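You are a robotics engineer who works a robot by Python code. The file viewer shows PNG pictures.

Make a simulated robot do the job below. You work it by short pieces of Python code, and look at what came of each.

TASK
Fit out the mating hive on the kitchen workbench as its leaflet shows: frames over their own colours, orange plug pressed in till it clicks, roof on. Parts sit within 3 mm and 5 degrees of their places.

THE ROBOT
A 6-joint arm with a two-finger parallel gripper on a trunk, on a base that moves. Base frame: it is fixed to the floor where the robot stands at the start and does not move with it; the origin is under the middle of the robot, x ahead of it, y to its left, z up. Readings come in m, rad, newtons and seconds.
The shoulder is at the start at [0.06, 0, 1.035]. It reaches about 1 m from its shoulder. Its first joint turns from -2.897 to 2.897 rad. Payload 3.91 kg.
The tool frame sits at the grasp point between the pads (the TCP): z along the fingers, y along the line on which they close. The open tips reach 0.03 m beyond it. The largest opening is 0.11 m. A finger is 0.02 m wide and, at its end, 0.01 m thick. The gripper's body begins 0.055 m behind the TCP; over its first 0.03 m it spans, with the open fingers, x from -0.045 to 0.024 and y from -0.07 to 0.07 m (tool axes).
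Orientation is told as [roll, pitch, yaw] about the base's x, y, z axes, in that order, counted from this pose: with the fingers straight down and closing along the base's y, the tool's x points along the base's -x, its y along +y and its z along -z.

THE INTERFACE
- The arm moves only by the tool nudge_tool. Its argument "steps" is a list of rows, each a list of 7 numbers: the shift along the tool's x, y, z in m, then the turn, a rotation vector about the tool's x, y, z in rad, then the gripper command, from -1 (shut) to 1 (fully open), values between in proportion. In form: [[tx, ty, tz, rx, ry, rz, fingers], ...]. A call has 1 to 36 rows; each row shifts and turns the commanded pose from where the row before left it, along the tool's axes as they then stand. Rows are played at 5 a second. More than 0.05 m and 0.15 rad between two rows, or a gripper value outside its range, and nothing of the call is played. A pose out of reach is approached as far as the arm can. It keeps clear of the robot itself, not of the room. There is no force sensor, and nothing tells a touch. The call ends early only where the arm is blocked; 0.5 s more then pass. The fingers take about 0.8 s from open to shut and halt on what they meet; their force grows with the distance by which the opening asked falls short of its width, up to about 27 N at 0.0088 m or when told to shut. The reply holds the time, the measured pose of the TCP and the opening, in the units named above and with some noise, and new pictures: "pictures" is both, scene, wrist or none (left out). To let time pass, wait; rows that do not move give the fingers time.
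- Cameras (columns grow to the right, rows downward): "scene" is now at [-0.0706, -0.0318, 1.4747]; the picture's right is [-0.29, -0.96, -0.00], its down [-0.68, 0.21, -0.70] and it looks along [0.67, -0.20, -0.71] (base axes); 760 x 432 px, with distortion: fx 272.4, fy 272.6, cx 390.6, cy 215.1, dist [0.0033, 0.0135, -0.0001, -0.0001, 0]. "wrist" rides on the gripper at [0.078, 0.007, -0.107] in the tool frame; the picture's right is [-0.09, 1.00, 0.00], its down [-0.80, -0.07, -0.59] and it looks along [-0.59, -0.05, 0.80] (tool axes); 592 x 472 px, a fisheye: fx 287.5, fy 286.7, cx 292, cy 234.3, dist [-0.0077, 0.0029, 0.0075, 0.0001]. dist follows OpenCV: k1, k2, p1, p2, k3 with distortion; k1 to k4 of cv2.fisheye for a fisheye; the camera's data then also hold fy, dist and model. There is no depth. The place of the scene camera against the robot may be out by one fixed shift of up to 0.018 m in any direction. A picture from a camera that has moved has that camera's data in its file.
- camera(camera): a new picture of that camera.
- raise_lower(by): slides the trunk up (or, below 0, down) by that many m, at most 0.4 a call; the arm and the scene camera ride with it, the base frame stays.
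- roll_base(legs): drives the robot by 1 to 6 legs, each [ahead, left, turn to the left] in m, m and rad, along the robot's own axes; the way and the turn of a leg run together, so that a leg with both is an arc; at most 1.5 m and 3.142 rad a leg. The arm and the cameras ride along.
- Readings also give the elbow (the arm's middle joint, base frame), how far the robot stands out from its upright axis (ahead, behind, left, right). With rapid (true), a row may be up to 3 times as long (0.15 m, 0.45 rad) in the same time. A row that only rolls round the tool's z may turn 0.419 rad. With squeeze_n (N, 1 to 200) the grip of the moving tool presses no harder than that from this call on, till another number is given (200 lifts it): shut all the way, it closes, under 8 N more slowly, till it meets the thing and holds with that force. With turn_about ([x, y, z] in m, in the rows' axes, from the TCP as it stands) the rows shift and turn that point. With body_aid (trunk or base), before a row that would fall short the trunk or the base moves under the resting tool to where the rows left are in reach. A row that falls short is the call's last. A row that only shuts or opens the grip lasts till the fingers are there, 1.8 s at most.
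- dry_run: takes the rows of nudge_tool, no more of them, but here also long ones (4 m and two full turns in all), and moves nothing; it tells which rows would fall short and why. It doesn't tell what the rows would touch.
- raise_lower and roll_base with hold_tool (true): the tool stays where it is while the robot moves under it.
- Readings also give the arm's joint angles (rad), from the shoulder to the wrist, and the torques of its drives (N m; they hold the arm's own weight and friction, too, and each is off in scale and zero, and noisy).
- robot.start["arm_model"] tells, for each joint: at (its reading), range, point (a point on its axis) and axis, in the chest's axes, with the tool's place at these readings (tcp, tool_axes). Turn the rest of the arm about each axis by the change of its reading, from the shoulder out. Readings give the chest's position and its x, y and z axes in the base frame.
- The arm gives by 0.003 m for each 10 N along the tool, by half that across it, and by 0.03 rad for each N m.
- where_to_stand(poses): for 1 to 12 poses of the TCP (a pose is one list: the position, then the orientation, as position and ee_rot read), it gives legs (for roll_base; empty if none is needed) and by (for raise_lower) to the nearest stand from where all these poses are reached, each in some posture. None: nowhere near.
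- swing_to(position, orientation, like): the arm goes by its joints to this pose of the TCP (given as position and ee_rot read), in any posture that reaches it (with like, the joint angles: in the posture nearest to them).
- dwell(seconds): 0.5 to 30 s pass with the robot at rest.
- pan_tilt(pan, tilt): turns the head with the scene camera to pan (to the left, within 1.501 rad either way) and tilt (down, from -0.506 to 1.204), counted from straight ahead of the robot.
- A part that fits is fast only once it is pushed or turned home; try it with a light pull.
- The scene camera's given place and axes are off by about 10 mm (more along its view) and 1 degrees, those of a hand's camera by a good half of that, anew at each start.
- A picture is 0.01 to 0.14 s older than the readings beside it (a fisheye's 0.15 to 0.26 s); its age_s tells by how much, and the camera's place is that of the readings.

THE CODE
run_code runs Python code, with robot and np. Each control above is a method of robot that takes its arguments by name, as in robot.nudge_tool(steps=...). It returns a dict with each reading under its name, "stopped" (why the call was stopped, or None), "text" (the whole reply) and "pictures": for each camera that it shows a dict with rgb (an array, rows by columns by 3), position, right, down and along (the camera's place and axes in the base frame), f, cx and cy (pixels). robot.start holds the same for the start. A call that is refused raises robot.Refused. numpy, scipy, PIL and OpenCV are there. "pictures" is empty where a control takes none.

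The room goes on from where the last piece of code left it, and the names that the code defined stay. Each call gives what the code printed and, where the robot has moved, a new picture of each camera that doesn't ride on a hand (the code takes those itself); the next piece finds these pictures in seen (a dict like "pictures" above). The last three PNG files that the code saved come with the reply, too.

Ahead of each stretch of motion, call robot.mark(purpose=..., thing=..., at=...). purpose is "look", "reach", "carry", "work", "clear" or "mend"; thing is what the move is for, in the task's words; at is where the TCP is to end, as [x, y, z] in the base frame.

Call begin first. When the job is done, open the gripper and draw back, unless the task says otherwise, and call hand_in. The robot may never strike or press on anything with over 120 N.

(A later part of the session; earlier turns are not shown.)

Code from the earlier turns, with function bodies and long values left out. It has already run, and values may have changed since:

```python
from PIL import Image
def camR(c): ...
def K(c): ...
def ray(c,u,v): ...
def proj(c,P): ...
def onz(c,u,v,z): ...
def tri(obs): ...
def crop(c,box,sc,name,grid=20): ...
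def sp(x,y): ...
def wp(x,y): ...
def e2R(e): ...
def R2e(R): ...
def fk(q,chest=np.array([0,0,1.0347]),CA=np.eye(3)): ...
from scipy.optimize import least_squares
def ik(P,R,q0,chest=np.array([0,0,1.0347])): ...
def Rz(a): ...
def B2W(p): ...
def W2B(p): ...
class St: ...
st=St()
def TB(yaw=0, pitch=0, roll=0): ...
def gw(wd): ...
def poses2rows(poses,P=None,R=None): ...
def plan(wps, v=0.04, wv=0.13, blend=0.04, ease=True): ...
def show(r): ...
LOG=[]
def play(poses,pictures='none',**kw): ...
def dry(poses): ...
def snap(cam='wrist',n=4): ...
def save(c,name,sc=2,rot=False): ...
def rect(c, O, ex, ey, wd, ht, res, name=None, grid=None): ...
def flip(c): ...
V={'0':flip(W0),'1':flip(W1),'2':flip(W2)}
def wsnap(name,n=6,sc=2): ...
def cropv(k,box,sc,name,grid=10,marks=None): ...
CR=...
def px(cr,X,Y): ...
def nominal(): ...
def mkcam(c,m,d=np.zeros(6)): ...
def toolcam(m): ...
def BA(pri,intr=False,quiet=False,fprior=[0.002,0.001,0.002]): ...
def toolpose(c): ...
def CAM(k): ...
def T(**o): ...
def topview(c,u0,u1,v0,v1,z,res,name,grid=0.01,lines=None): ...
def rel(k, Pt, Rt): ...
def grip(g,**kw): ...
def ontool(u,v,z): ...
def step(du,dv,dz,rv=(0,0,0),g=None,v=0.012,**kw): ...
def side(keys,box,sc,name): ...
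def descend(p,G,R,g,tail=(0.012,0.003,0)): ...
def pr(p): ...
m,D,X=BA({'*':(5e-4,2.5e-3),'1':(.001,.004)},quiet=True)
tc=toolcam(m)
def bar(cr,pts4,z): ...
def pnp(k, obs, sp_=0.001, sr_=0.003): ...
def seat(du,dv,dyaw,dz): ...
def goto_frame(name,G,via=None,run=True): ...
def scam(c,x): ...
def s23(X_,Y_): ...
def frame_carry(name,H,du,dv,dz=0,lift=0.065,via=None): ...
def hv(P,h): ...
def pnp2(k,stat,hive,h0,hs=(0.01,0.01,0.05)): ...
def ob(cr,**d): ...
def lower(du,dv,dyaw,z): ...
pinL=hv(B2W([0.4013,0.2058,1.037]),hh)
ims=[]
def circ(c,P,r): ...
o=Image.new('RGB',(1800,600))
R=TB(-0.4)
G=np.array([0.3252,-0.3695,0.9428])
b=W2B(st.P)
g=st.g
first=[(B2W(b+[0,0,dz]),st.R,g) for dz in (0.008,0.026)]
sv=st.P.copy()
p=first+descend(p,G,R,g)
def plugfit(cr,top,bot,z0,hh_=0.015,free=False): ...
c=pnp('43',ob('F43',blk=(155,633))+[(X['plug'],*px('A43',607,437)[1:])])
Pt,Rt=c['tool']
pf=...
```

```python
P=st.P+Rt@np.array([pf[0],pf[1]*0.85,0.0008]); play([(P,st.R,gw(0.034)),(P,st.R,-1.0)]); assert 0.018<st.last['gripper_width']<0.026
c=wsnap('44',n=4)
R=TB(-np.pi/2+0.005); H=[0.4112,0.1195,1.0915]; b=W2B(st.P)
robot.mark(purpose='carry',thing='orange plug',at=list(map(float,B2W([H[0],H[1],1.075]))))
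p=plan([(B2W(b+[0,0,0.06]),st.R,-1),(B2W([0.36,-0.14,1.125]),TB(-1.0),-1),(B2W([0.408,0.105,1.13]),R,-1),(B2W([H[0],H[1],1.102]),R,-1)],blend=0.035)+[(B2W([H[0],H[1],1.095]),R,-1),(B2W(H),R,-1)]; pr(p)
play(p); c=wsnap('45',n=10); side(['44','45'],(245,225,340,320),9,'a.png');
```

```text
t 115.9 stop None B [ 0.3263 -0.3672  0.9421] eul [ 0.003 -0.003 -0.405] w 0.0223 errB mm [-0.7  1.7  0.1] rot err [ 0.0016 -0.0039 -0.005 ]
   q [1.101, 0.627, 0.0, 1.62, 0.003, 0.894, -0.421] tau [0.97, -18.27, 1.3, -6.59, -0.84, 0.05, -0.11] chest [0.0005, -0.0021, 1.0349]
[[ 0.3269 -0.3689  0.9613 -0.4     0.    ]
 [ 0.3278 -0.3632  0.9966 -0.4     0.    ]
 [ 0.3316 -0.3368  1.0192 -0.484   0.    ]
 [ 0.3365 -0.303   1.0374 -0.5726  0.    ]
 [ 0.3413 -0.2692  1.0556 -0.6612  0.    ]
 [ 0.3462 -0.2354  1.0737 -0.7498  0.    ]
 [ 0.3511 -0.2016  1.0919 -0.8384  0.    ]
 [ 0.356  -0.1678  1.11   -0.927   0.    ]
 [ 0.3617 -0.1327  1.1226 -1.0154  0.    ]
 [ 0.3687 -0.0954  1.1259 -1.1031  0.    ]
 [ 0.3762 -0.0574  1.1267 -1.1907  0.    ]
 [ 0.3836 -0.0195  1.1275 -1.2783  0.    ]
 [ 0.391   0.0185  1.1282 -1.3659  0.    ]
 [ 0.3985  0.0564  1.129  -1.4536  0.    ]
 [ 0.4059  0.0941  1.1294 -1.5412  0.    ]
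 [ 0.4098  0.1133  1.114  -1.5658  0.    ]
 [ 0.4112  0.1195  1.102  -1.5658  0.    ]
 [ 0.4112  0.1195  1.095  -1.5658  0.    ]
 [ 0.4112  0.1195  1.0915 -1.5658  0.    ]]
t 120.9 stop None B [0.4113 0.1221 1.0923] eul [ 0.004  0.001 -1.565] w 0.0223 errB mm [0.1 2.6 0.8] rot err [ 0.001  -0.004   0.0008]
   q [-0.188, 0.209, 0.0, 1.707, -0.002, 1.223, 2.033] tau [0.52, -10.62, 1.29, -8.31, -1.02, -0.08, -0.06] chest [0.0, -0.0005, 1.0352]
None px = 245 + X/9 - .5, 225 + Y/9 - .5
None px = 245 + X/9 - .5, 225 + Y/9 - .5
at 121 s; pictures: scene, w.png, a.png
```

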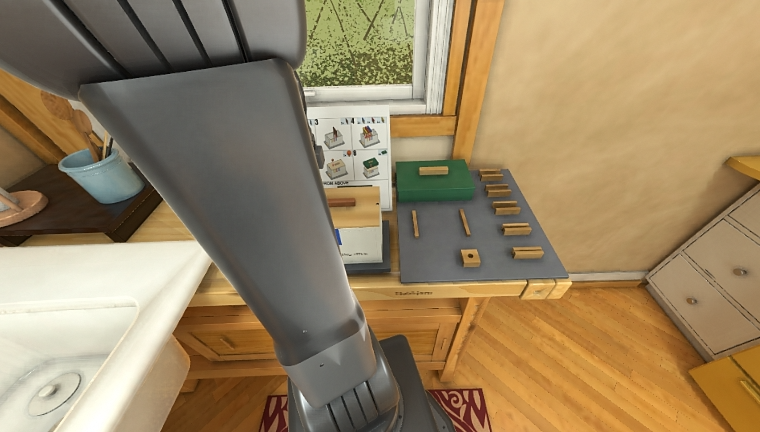

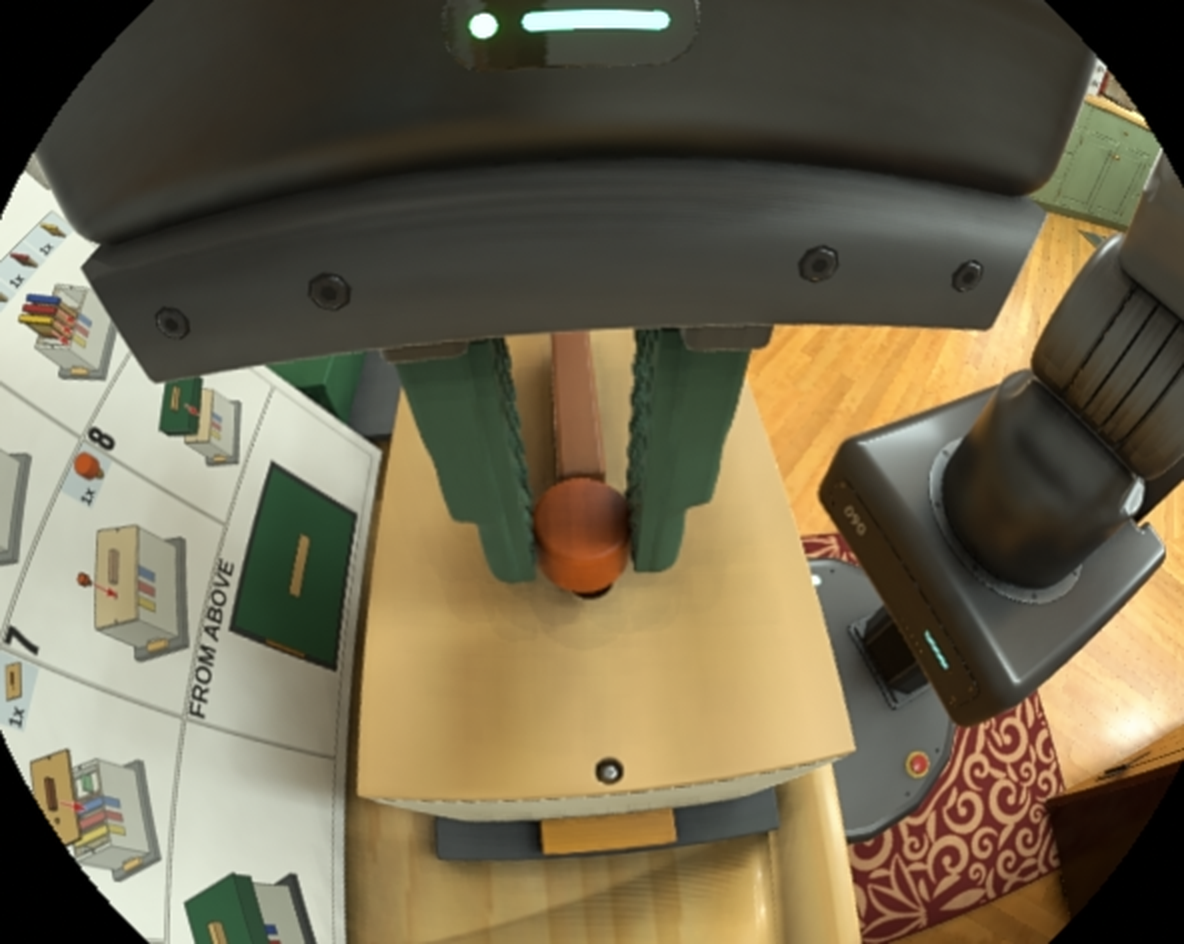

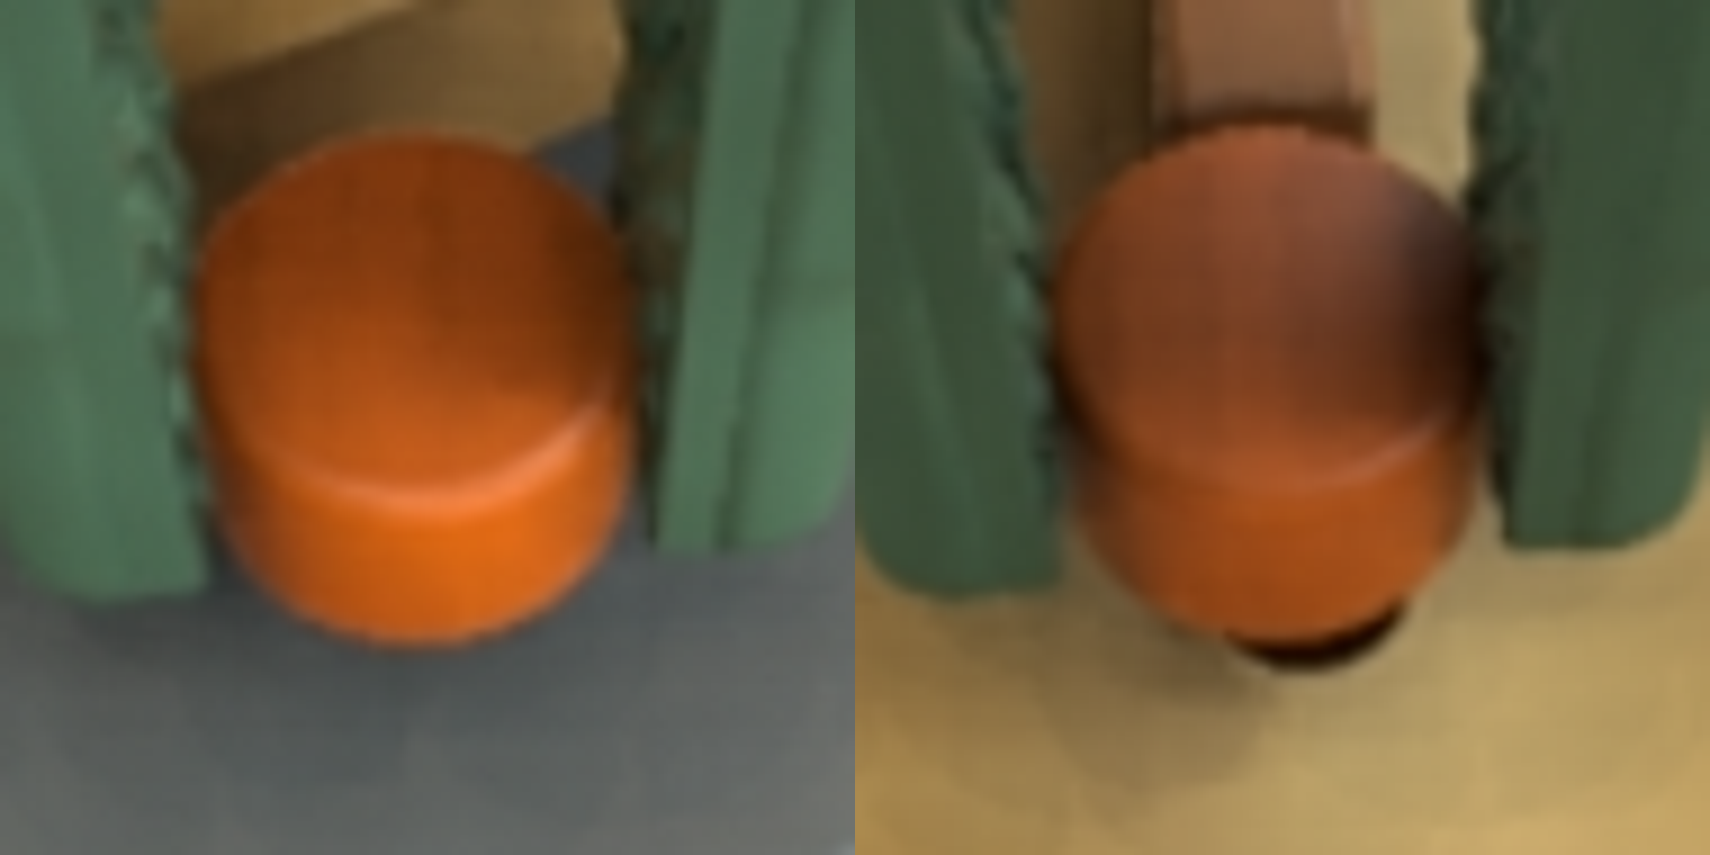

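```python
save(V['45'],'w.png',2)
cropv('45',(245,225,340,310),10,'c1.png')
print(tc['position'],tc['right'],tc['down'],tc['along'])
```

```text
c1.png px = 245 + X/10 - .5, 225 + Y/10 - .5
[ 0.0712  0.0025 -0.0953] [ 0.0896 -0.996  -0.0019] [0.8007 0.0709 0.5949] [-0.5923 -0.0548  0.8038]
at 121 s; pictures: w.png, c1.png
```

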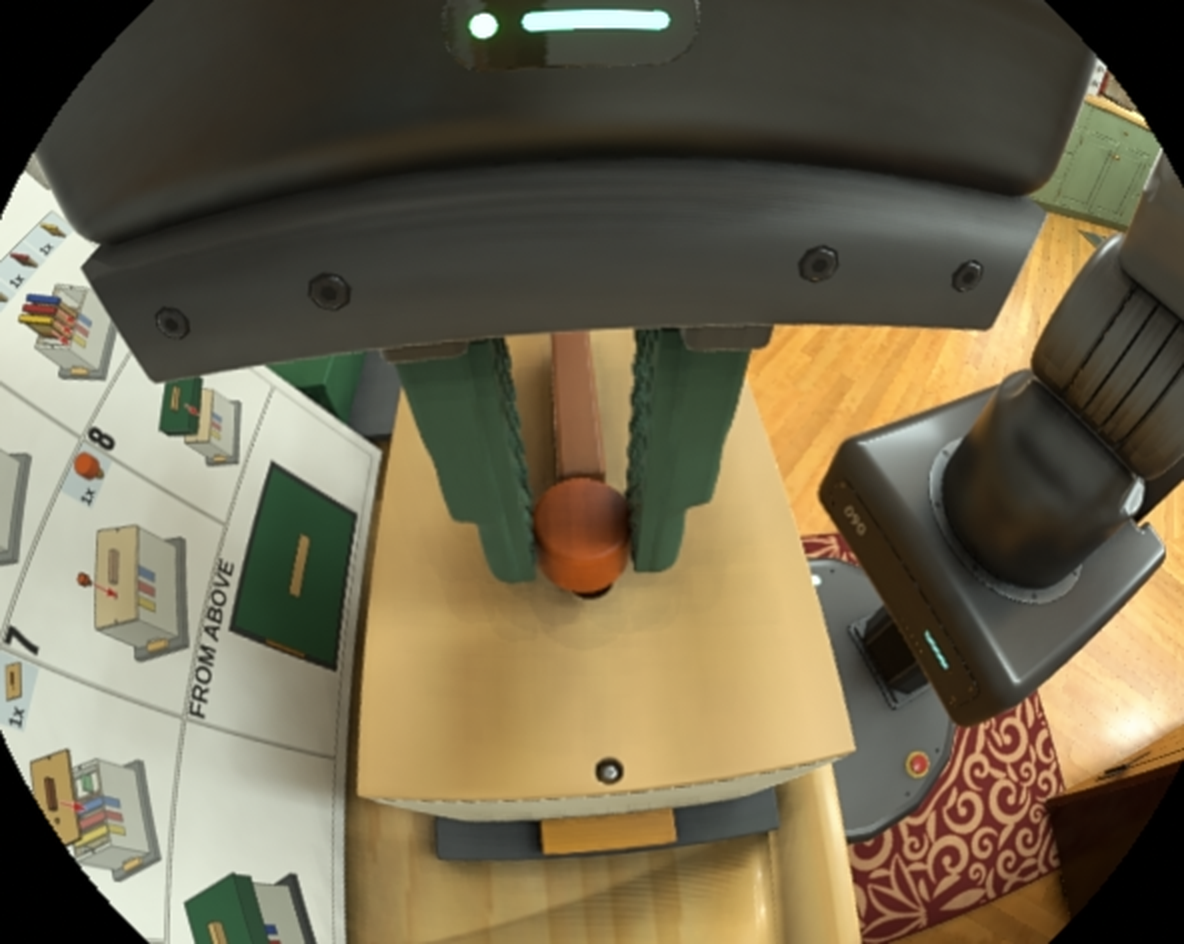

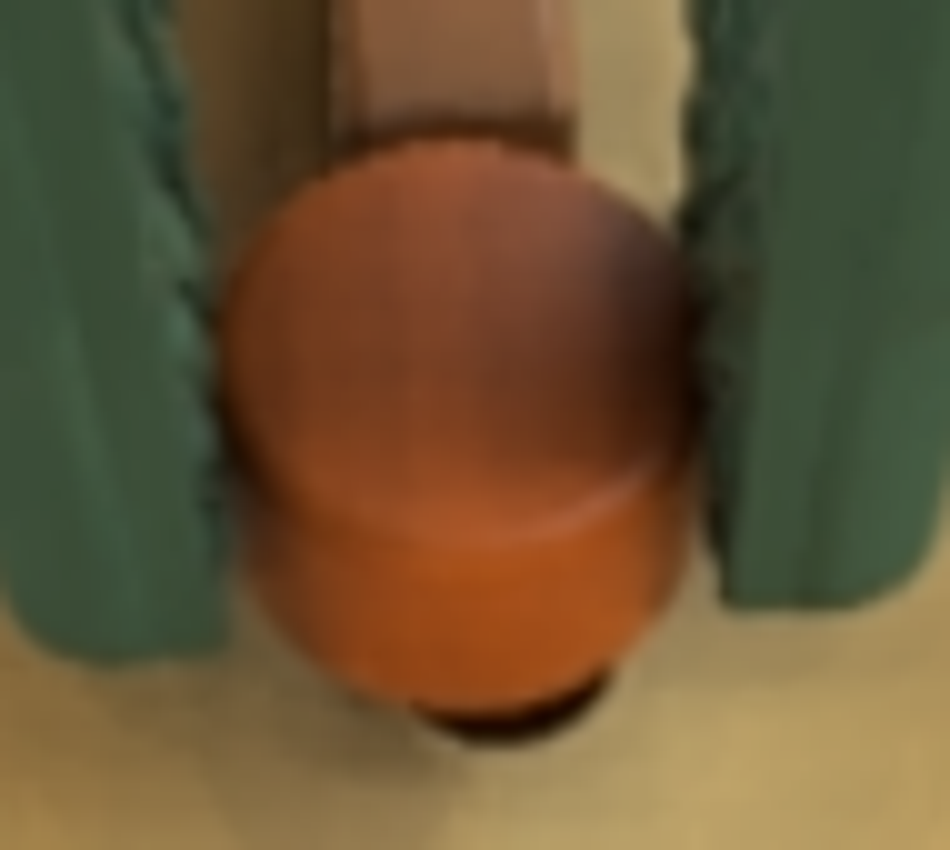

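```python
CR['F45']=('45',0,0,2); CR['p45']=('45',245,225,10)
o=ob('F45',TR=(272,461),TL=(230,628),g1=(272,388),g2=(224,524))+[(np.r_[pinL[:2],1.0405],*px('F45',609,771)[1:])]
c=pnp('45',o)
Pt,Rt=c['tool']
pf=plugfit('p45',[(450,137),(222,340),(700,330),(300,195),(620,200),(470,545),(300,500),(630,490)],[(470,712),(340,678),(600,662)],0.0185)
for zb in (1.040,1.0415):
    arc=np.array([onz(c,*px('p45',*xy)[1:],zb) for xy in [(412,708),(450,737),(500,747),(560,733),(595,705),(615,668)]])
    r=least_squares(lambda x:np.r_[np.linalg.norm(arc[:,:2]-x[:2],axis=1)-x[2],(x[2]-0.00625)*0.5],[*arc.mean(0)[:2]-B2W([0,0.004,0])[:2],0.006])
    hole=np.r_[r.x[:2],zb]; print('hole',W2B(hole),r.x[2], 'in tool',Rt.T@(hole-Pt))
    print('pin',W2B(onz(c,*px('F45',609,771)[1:],zb)), [W2B(onz(c,*px('F45',*xy)[1:],zb)) for xy in [(357,794),(856,749)]])
tip=Pt+Rt@np.array([pf[0],pf[1],0.0455]); print('tip',W2B(tip), 'head',W2B(Pt+Rt@np.array([pf[0],pf[1],0.0185])))
print(st.last)
```

```text
pnp 45 tool [0.4118 0.1228 1.0928] [ 0.0054 -0.     -1.5681] res [-0.6  0.2 -0.5  1.4  0.7 -1.1  0.7 -0.3 -0.1  0. ]
plug x,y,ztop,r,h [-0.0005 -0.0001  0.0184  0.0112  0.0173] [ 1.6 -1.   0.5 -0.2 -1.5 -0.6  0.1  1.   0.7  0.6 -1.2 -0.1  1.2]
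hole [0.4102 0.1217 1.04  ] 0.006477104693213052 in tool [-0.0011 -0.0019  0.0528]
pin [0.4101 0.1766 1.04  ] [array([0.4758, 0.1819, 1.04  ]), array([0.3445, 0.1816, 1.04  ])]
hole [0.4102 0.1224 1.0415] 0.00643208656508399 in tool [-0.0003 -0.0019  0.0513]
pin [0.4101 0.1768 1.0415] [array([0.4752, 0.182 , 1.0415]), array([0.3452, 0.1817, 1.0415])]
tip [0.412  0.1223 1.0473] head [0.4118 0.1223 1.0743]
{'stopped': None, 'text': "time: 120.9\nposition: [0.429, 0.0037, 1.0923]\nee_rot: [0.004, 0.001, -1.845]\ngripper_width: 0.0223\njoint angles: [-0.188, 0.209, 0.0, 1.707, -0.002, 1.223, 2.033]\njoint torques: [0.52, -10.62, 1.29, -8.31, -1.02, -0.08, -0.06]\nelbow: [0.1, 0.0072, 1.466]\njoints allow a turn about the tool's z of: [0.873, -4.887]\ntrunk travel left (down, up): [-0.45, 0.09]\nrobot x, y, heading: [-0.0014, -0.0011, -0.003]\nstands out: [0.49, 0.28, 0.28, 0.28]\nchest position: [0.0, -0.0005, 1.0352]\nchest axes: [[1.0, 0.0, -0.0004], [0.0, 1.0, -0.0001], [0.0004, 0.0001, 1.0]]\nhead pan, tilt: [-0.295, 0.792]", 'time': 120.9, 'position': [0.429, 0.0037, 1.0923], 'ee_rot': [0.004, 0.001, -1.845], 'gripper_width': 0.0223, 'joint angles': [-0.188, 0.209, 0.0, 1.707, -0.002, 1.223, 2.033], 'joint torques': [0.52, -10.62, 1.29, -8.31, -1.02, -0.08, -0.06], 'elbow': [0.1, 0.0072, 1.466], "joints allow a turn about the tool's z of": [0.873, -4.887], 'trunk travel left (down, up)': [-0.45, 0.09], 'robot x, y, heading': [-0.0014, -0.0011, -0.003], 'stands out': [0.49, 0.28, 0.28, 0.28], 'chest position': [0.0, -0.0005, 1.0352], 'chest axes': [[1.0, 0.0, -0.0004], [0.0, 1.0, -0.0001], [0.0004, 0.0001, 1.0]], 'head pan, tilt': [-0.295, 0.792], 'pictures': {}}
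at 121 s; pictures: none, as the robot has not moved
```

```python
robot.mark(purpose='carry',thing='orange plug',at=B2W([0.4102,0.122,1.078]).tolist())
step(-0.0017,-0.0002,-0.003)
wsnap('46'); cropv('46',(245,225,340,310),10,'c1.png')
```

```text
t 121.4 stop None B [0.4087 0.123  1.089 ] eul [ 0.003 -0.001 -1.562] w 0.0223 errB mm [-0.8  3.7  0.5] rot err [-0.001  -0.003   0.0038]
   q [-0.192, 0.208, 0.0, 1.716, -0.003, 1.215, 2.037] tau [0.75, -10.41, 1.17, -8.63, -0.99, -0.04, -0.11] chest [0.0, -0.0005, 1.0352]
c1.png px = 245 + X/10 - .5, 225 + Y/10 - .5
at 121 s; pictures: scene, w.png, c1.png
```

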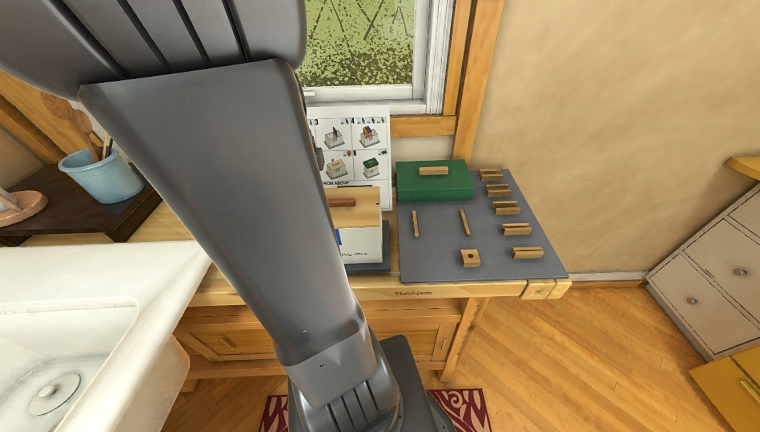

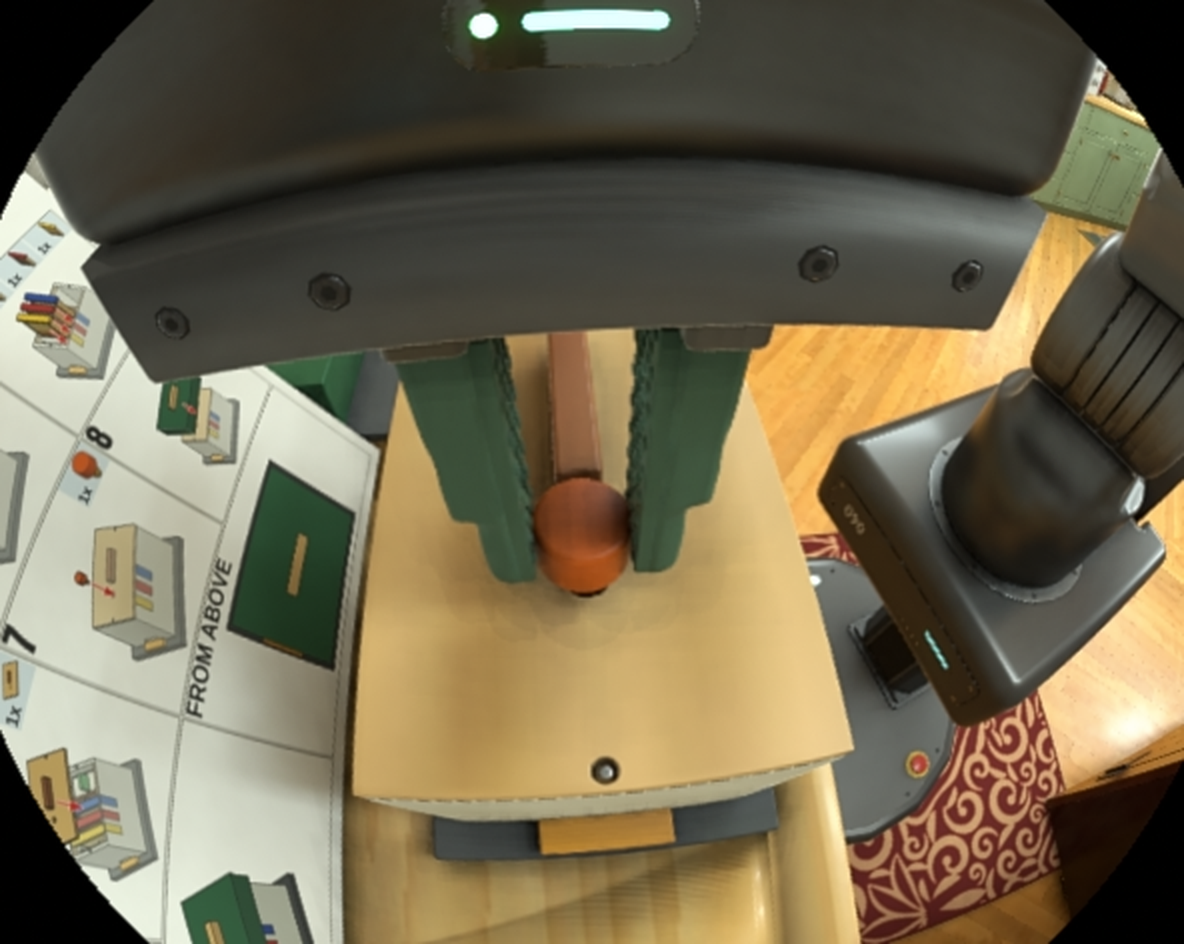

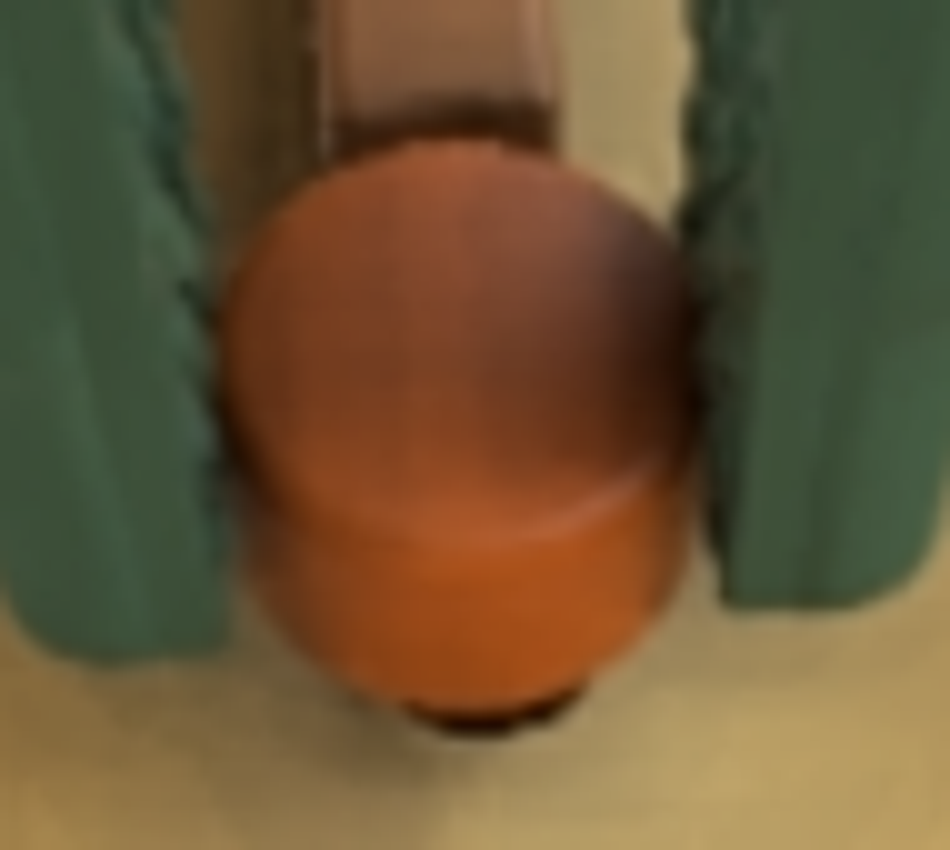

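```python
CR['F46']=('46',0,0,2); CR['p46']=('46',245,225,10)
o=ob('F46',TR=(270,460),TL=(228,627),g1=(270,387),g2=(222,523))+[(np.r_[pinL[:2],1.0405],*px('F46',605,771)[1:])]
c=pnp('46',o)
Pt,Rt=c['tool']
for zb in (1.040,1.0415):
    arc=np.array([onz(c,*px('p46',*xy)[1:],zb) for xy in [(405,706),(440,730),(490,738),(540,726),(570,705),(588,685)]])
    r=least_squares(lambda x:np.r_[np.linalg.norm(arc[:,:2]-x[:2],axis=1)-x[2],(x[2]-0.00625)*0.5],[*arc.mean(0)[:2]-B2W([0,0.004,0])[:2],0.006])
    hole=np.r_[r.x[:2],zb]; print('hole',W2B(hole),r.x[2], 'in tool',Rt.T@(hole-Pt))
    print('pin',W2B(onz(c,*px('F46',605,771)[1:],zb)), [W2B(onz(c,*px('F46',*xy)[1:],zb)) for xy in [(353,794),(853,750)]])
tip=Pt+Rt@np.array([pf[0],pf[1],0.0455]); print('tip',W2B(tip), 'head',W2B(Pt+Rt@np.array([pf[0],pf[1],0.0185])))
```

```text
pnp 46 tool [0.4108 0.1228 1.0913] [ 0.0069 -0.0017 -1.5671] res [-0.5  0.3 -0.8  1.4  0.9 -1.   0.6 -0.4 -0.1 -0. ]
hole [0.4101 0.1218 1.04  ] 0.006331887149378436 in tool [-0.0009 -0.0011  0.0513]
pin [0.4101 0.1767 1.04  ] [array([0.4753, 0.1821, 1.04  ]), array([0.3452, 0.1817, 1.04  ])]
hole [0.4101 0.1225 1.0415] 0.006299886937512887 in tool [-0.0002 -0.001   0.0498]
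pin [0.4101 0.1768 1.0415] [array([0.4747, 0.1822, 1.0415]), array([0.3459, 0.1818, 1.0415])]
tip [0.411  0.1222 1.0458] head [0.4108 0.1223 1.0728]
at 121 s; pictures: none, as the robot has not moved
```

```python
P=st.P+B2W([-0.0008,0,0])
play([(P+[0,0,-0.0015],st.R,-1),(P+[0,0,-0.0045],st.R,-1),(P+[0,0,-0.008],st.R,-1)])
wsnap('47'); cropv('47',(245,225,340,310),10,'c1.png')
```

```text
t 122.3 stop None B [0.408  0.1211 1.083 ] eul [ 0.003 -0.001 -1.562] w 0.0223 errB mm [-0.7  1.8  2.5] rot err [-0.001  -0.003   0.0038]
   q [-0.192, 0.215, 0.0, 1.731, -0.003, 1.194, 2.037] tau [1.23, -8.95, 1.28, -7.74, -0.77, -0.12, -0.13] chest [-0.0001, -0.0005, 1.0353]
c1.png px = 245 + X/10 - .5, 225 + Y/10 - .5
at 122 s; pictures: scene, w.png, c1.png
```

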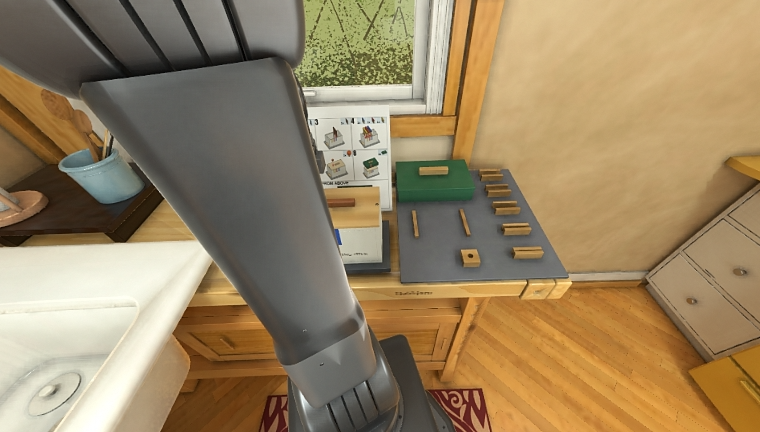

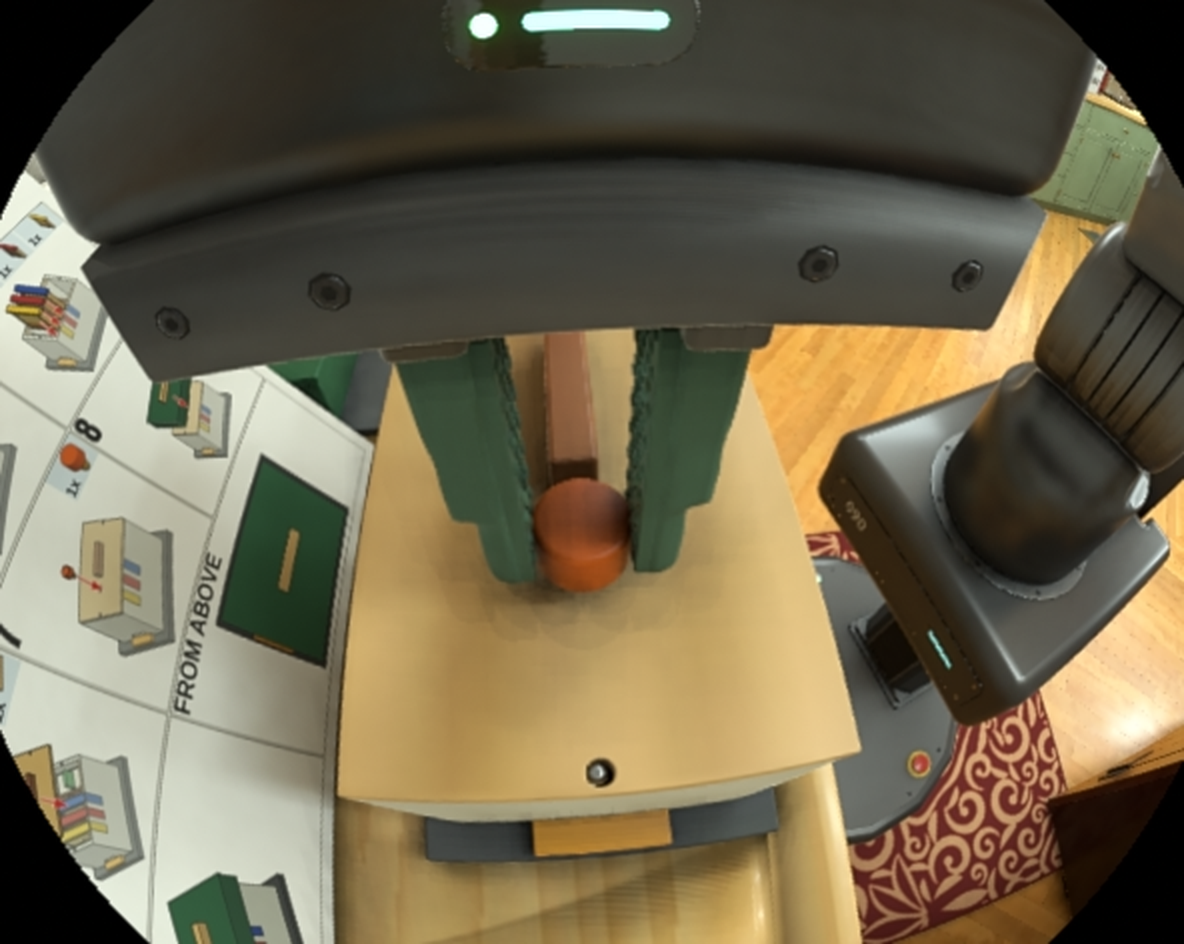

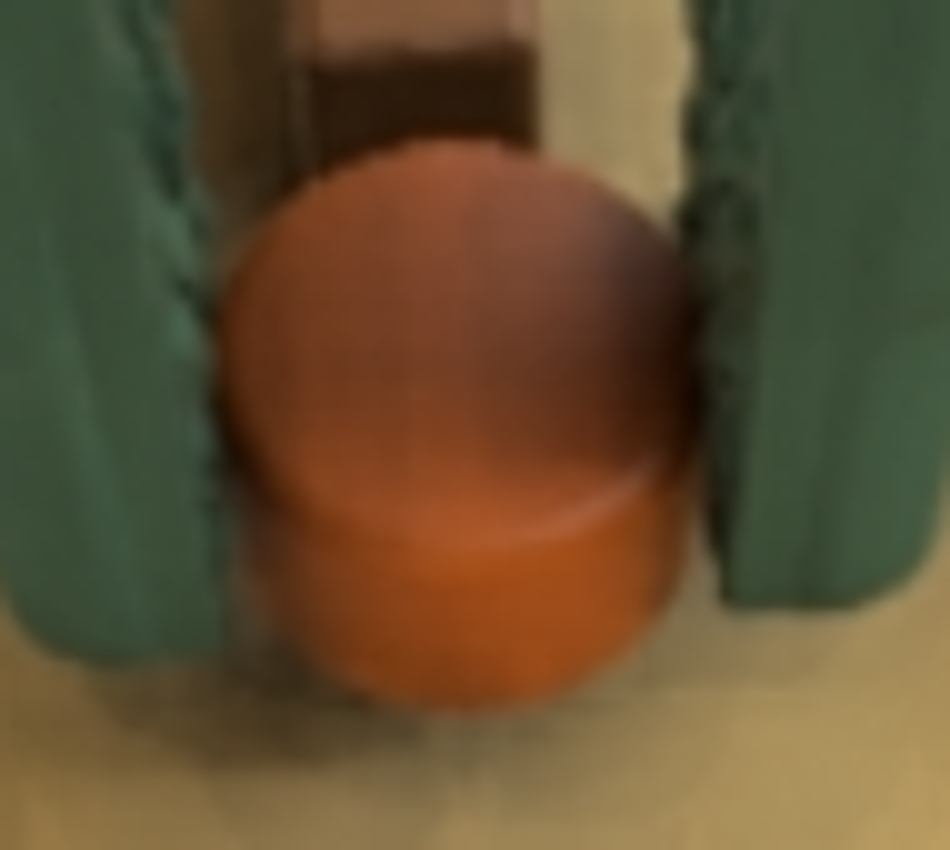

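```python
CR['F47']=('47',0,0,2); CR['p47']=('47',245,225,10)
o=ob('F47',TR=(261,455),TL=(217,623),g1=(262,380),g2=(211,516))+[(np.r_[pinL[:2],1.0405],*px('F47',600,772)[1:])]
c=pnp('47',o)
Pt,Rt=c['tool']
for zb in (1.040,1.0415):
    print('pin',W2B(onz(c,*px('F47',600,772)[1:],zb)), [W2B(onz(c,*px('F47',*xy)[1:],zb)) for xy in [(338,795),(860,750)]])
tip=Pt+Rt@np.array([pf[0],pf[1],0.0455]); print('tip',W2B(tip), 'head',W2B(Pt+Rt@np.array([pf[0],pf[1],0.0185])))
side(['45','46','47'],(280,365,325,405),9,'c1.png')
print(W2B(st.P))
```

```text
pnp 47 tool [0.4095 0.1218 1.0842] [ 0.0046 -0.0015 -1.569 ] res [-0.4 -0.3 -0.9  1.6  0.9 -1.   0.8  0.2 -0.1 -0. ]
pin [0.4101 0.1767 1.04  ] [array([0.475 , 0.1821, 1.04  ]), array([0.3452, 0.1819, 1.04  ])]
pin [0.4101 0.1768 1.0415] [array([0.4743, 0.1823, 1.0415]), array([0.3459, 0.182 , 1.0415])]
tip [0.4096 0.1213 1.0387] head [0.4094 0.1213 1.0657]
None px = 280 + X/9 - .5, 365 + Y/9 - .5
None px = 280 + X/9 - .5, 365 + Y/9 - .5
None px = 280 + X/9 - .5, 365 + Y/9 - .5
[0.4087 0.1193 1.0805]
at 122 s; pictures: c1.png
```

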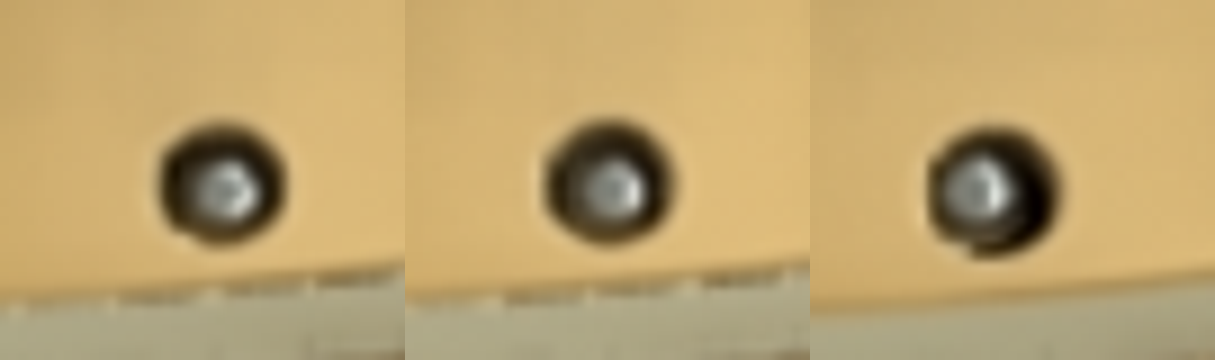

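```python
robot.mark(purpose='work',thing='orange plug',at=B2W([0.4102,0.122,1.075]).tolist())
P=st.P+B2W([0.0009,0.0002,0])
r=play([(P+[0,0,-0.002],st.R,-1),(P+[0,0,-0.005],st.R,-1),(P+[0,0,-0.008],st.R,-1),(P+[0,0,-0.010],st.R,-1)])
wsnap('48'); cropv('48',(245,225,340,310),10,'c1.png'); side(['46','47','48'],(280,365,325,405),9,'c2.png')
```

```text
t 123.4 stop None B [0.4089 0.1224 1.0737] eul [ 0.007 -0.004 -1.562] w 0.0223 errB mm [-0.7  2.9  3.2] rot err [-0.004  -0.007   0.0038]
   q [-0.192, 0.223, 0.0, 1.747, -0.003, 1.164, 2.039] tau [0.47, -7.19, 1.2, -5.6, -0.25, 0.31, -0.1] chest [-0.0001, -0.0006, 1.0352]
c1.png px = 245 + X/10 - .5, 225 + Y/10 - .5
None px = 280 + X/9 - .5, 365 + Y/9 - .5
None px = 280 + X/9 - .5, 365 + Y/9 - .5
None px = 280 + X/9 - .5, 365 + Y/9 - .5
at 123 s; pictures: scene, w.png, c1.png, c2.png
```

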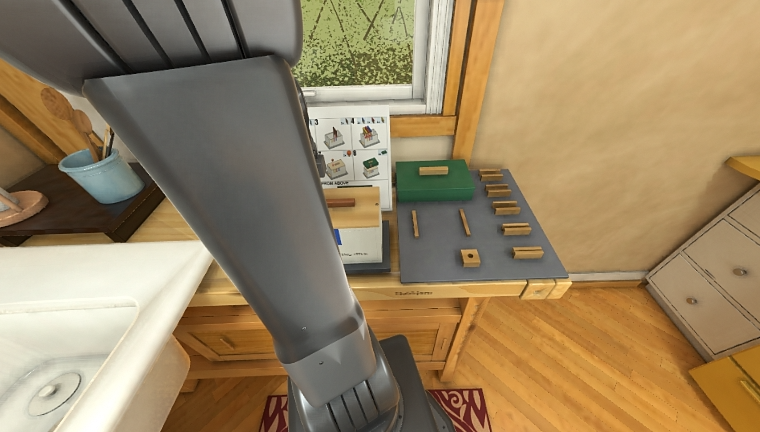

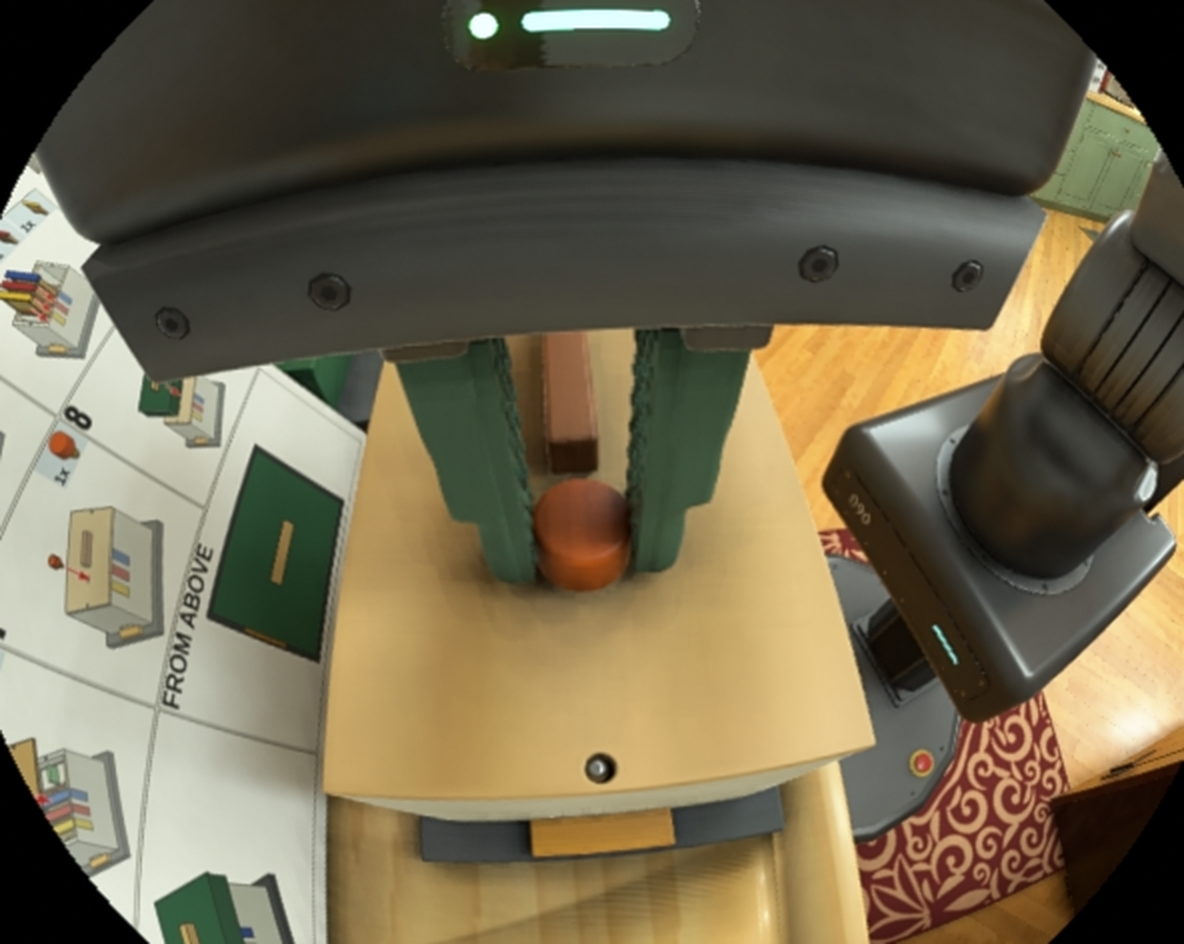

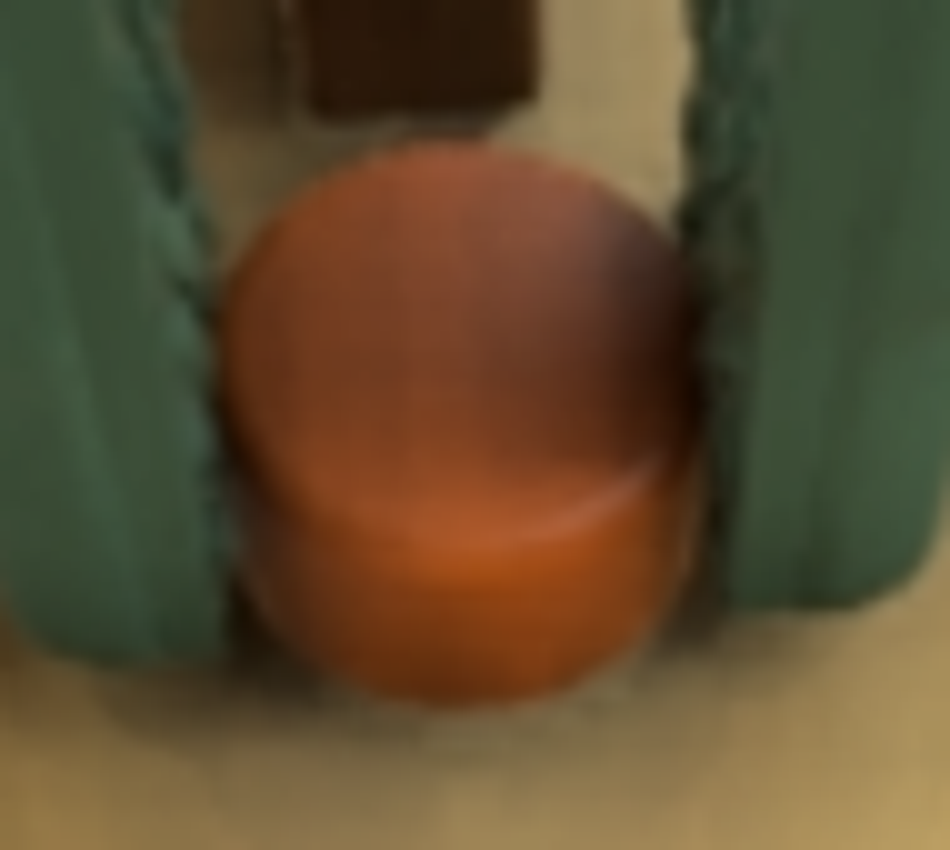

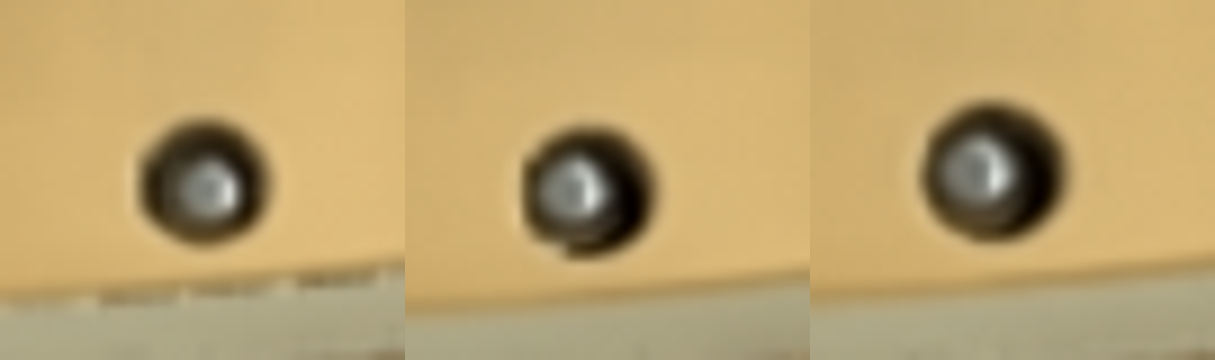

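```python
CR['F48']=('48',0,0,2); CR['p48']=('48',245,225,10)
o=ob('F48',TR=(255,445),TL=(208,618),g1=(258,369),g2=(201,507))+[(B2W([0.4092,0.1768,1.0405]),*px('F48',600.5,768)[1:])]
c=pnp('48',o)
Pt,Rt=c['tool']
for zb in (1.040,1.0415):
    print('pin',W2B(onz(c,*px('F48',600.5,768)[1:],zb)), [W2B(onz(c,*px('F48',*xy)[1:],zb)) for xy in [(324,792),(875,743)]])
print('head bottom',W2B(Pt+Rt@np.array([pf[0],pf[1],0.0345])))
# board plane in tool frame from its known width: left corners
for k,cs in [('F45',[(357,794),(856,749)]),('F46',[(353,794),(853,750)]),('F47',[(338,795),(860,750)]),('F48',[(324,792),(875,743)])]:
    zs=np.linspace(0.03,0.06,301); w=[np.linalg.norm(ontool(*px(k,*cs[0])[1:],z)-ontool(*px(k,*cs[1])[1:],z)) for z in zs]
    print(k,'board z in tool for width .130',np.interp(0.130,w,zs))
for L in LOG[-5:]: print(W2B(L[0]),W2B(np.array(L[2]['position'])),L[2]['joint torques'])
```

```text
pnp 48 tool [0.4087 0.1217 1.0751] [ 0.009  -0.003  -1.5667] res [-0.3  0.  -1.2  0.4  0.4 -0.5  1.7 -0.  -0.   0. ]
pin [0.4092 0.1767 1.04  ] [array([0.4738, 0.1824, 1.04  ]), array([0.3446, 0.1816, 1.04  ])]
pin [0.4092 0.1769 1.0415] [array([0.4731, 0.1826, 1.0415]), array([0.3453, 0.1817, 1.0415])]
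head bottom [0.4089 0.1212 1.0406]
F45 board z in tool for width .130 0.05131390556381626
F46 board z in tool for width .130 0.051081822484442534
F47 board z in tool for width .130 0.044285680813277314
F48 board z in tool for width .130 0.03562759613341008
[ 0.3269 -0.3689  0.942 ] [ 0.3263 -0.3672  0.9421] [0.97, -18.27, 1.3, -6.59, -0.84, 0.05, -0.11]
[0.4112 0.1195 1.0915] [0.4113 0.1221 1.0923] [0.52, -10.62, 1.29, -8.31, -1.02, -0.08, -0.06]
[0.4095 0.1193 1.0885] [0.4087 0.123  1.089 ] [0.75, -10.41, 1.17, -8.63, -0.99, -0.04, -0.11]
[0.4087 0.1193 1.0805] [0.408  0.1211 1.083 ] [1.23, -8.95, 1.28, -7.74, -0.77, -0.12, -0.13]
[0.4096 0.1195 1.0705] [0.4089 0.1224 1.0737] [0.47, -7.19, 1.2, -5.6, -0.25, 0.31, -0.1]
at 123 s; pictures: none, as the robot has not moved
```

```python
P=st.P.copy()
r=play([(P+[0,0,-0.0025],st.R,-1),(P+[0,0,-0.005],st.R,-1),(P+[0,0,-0.007],st.R,-1)])
wsnap('49'); side(['48','49'],(245,215,340,310),7,'c1.png')
```

```text
t 124.4 stop None B [0.4083 0.1224 1.0721] eul [ 0.009 -0.002 -1.562] w 0.0223 errB mm [-1.3  2.9  8.6] rot err [-0.0019 -0.009   0.0038]
   q [-0.192, 0.227, 0.0, 1.751, -0.003, 1.155, 2.037] tau [0.86, -2.79, 1.32, -2.13, 0.51, 0.24, -0.17] chest [-0.0007, -0.0003, 1.0357]
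None px = 245 + X/7 - .5, 215 + Y/7 - .5
None px = 245 + X/7 - .5, 215 + Y/7 - .5
at 124 s; pictures: scene, w.png, c1.png
```

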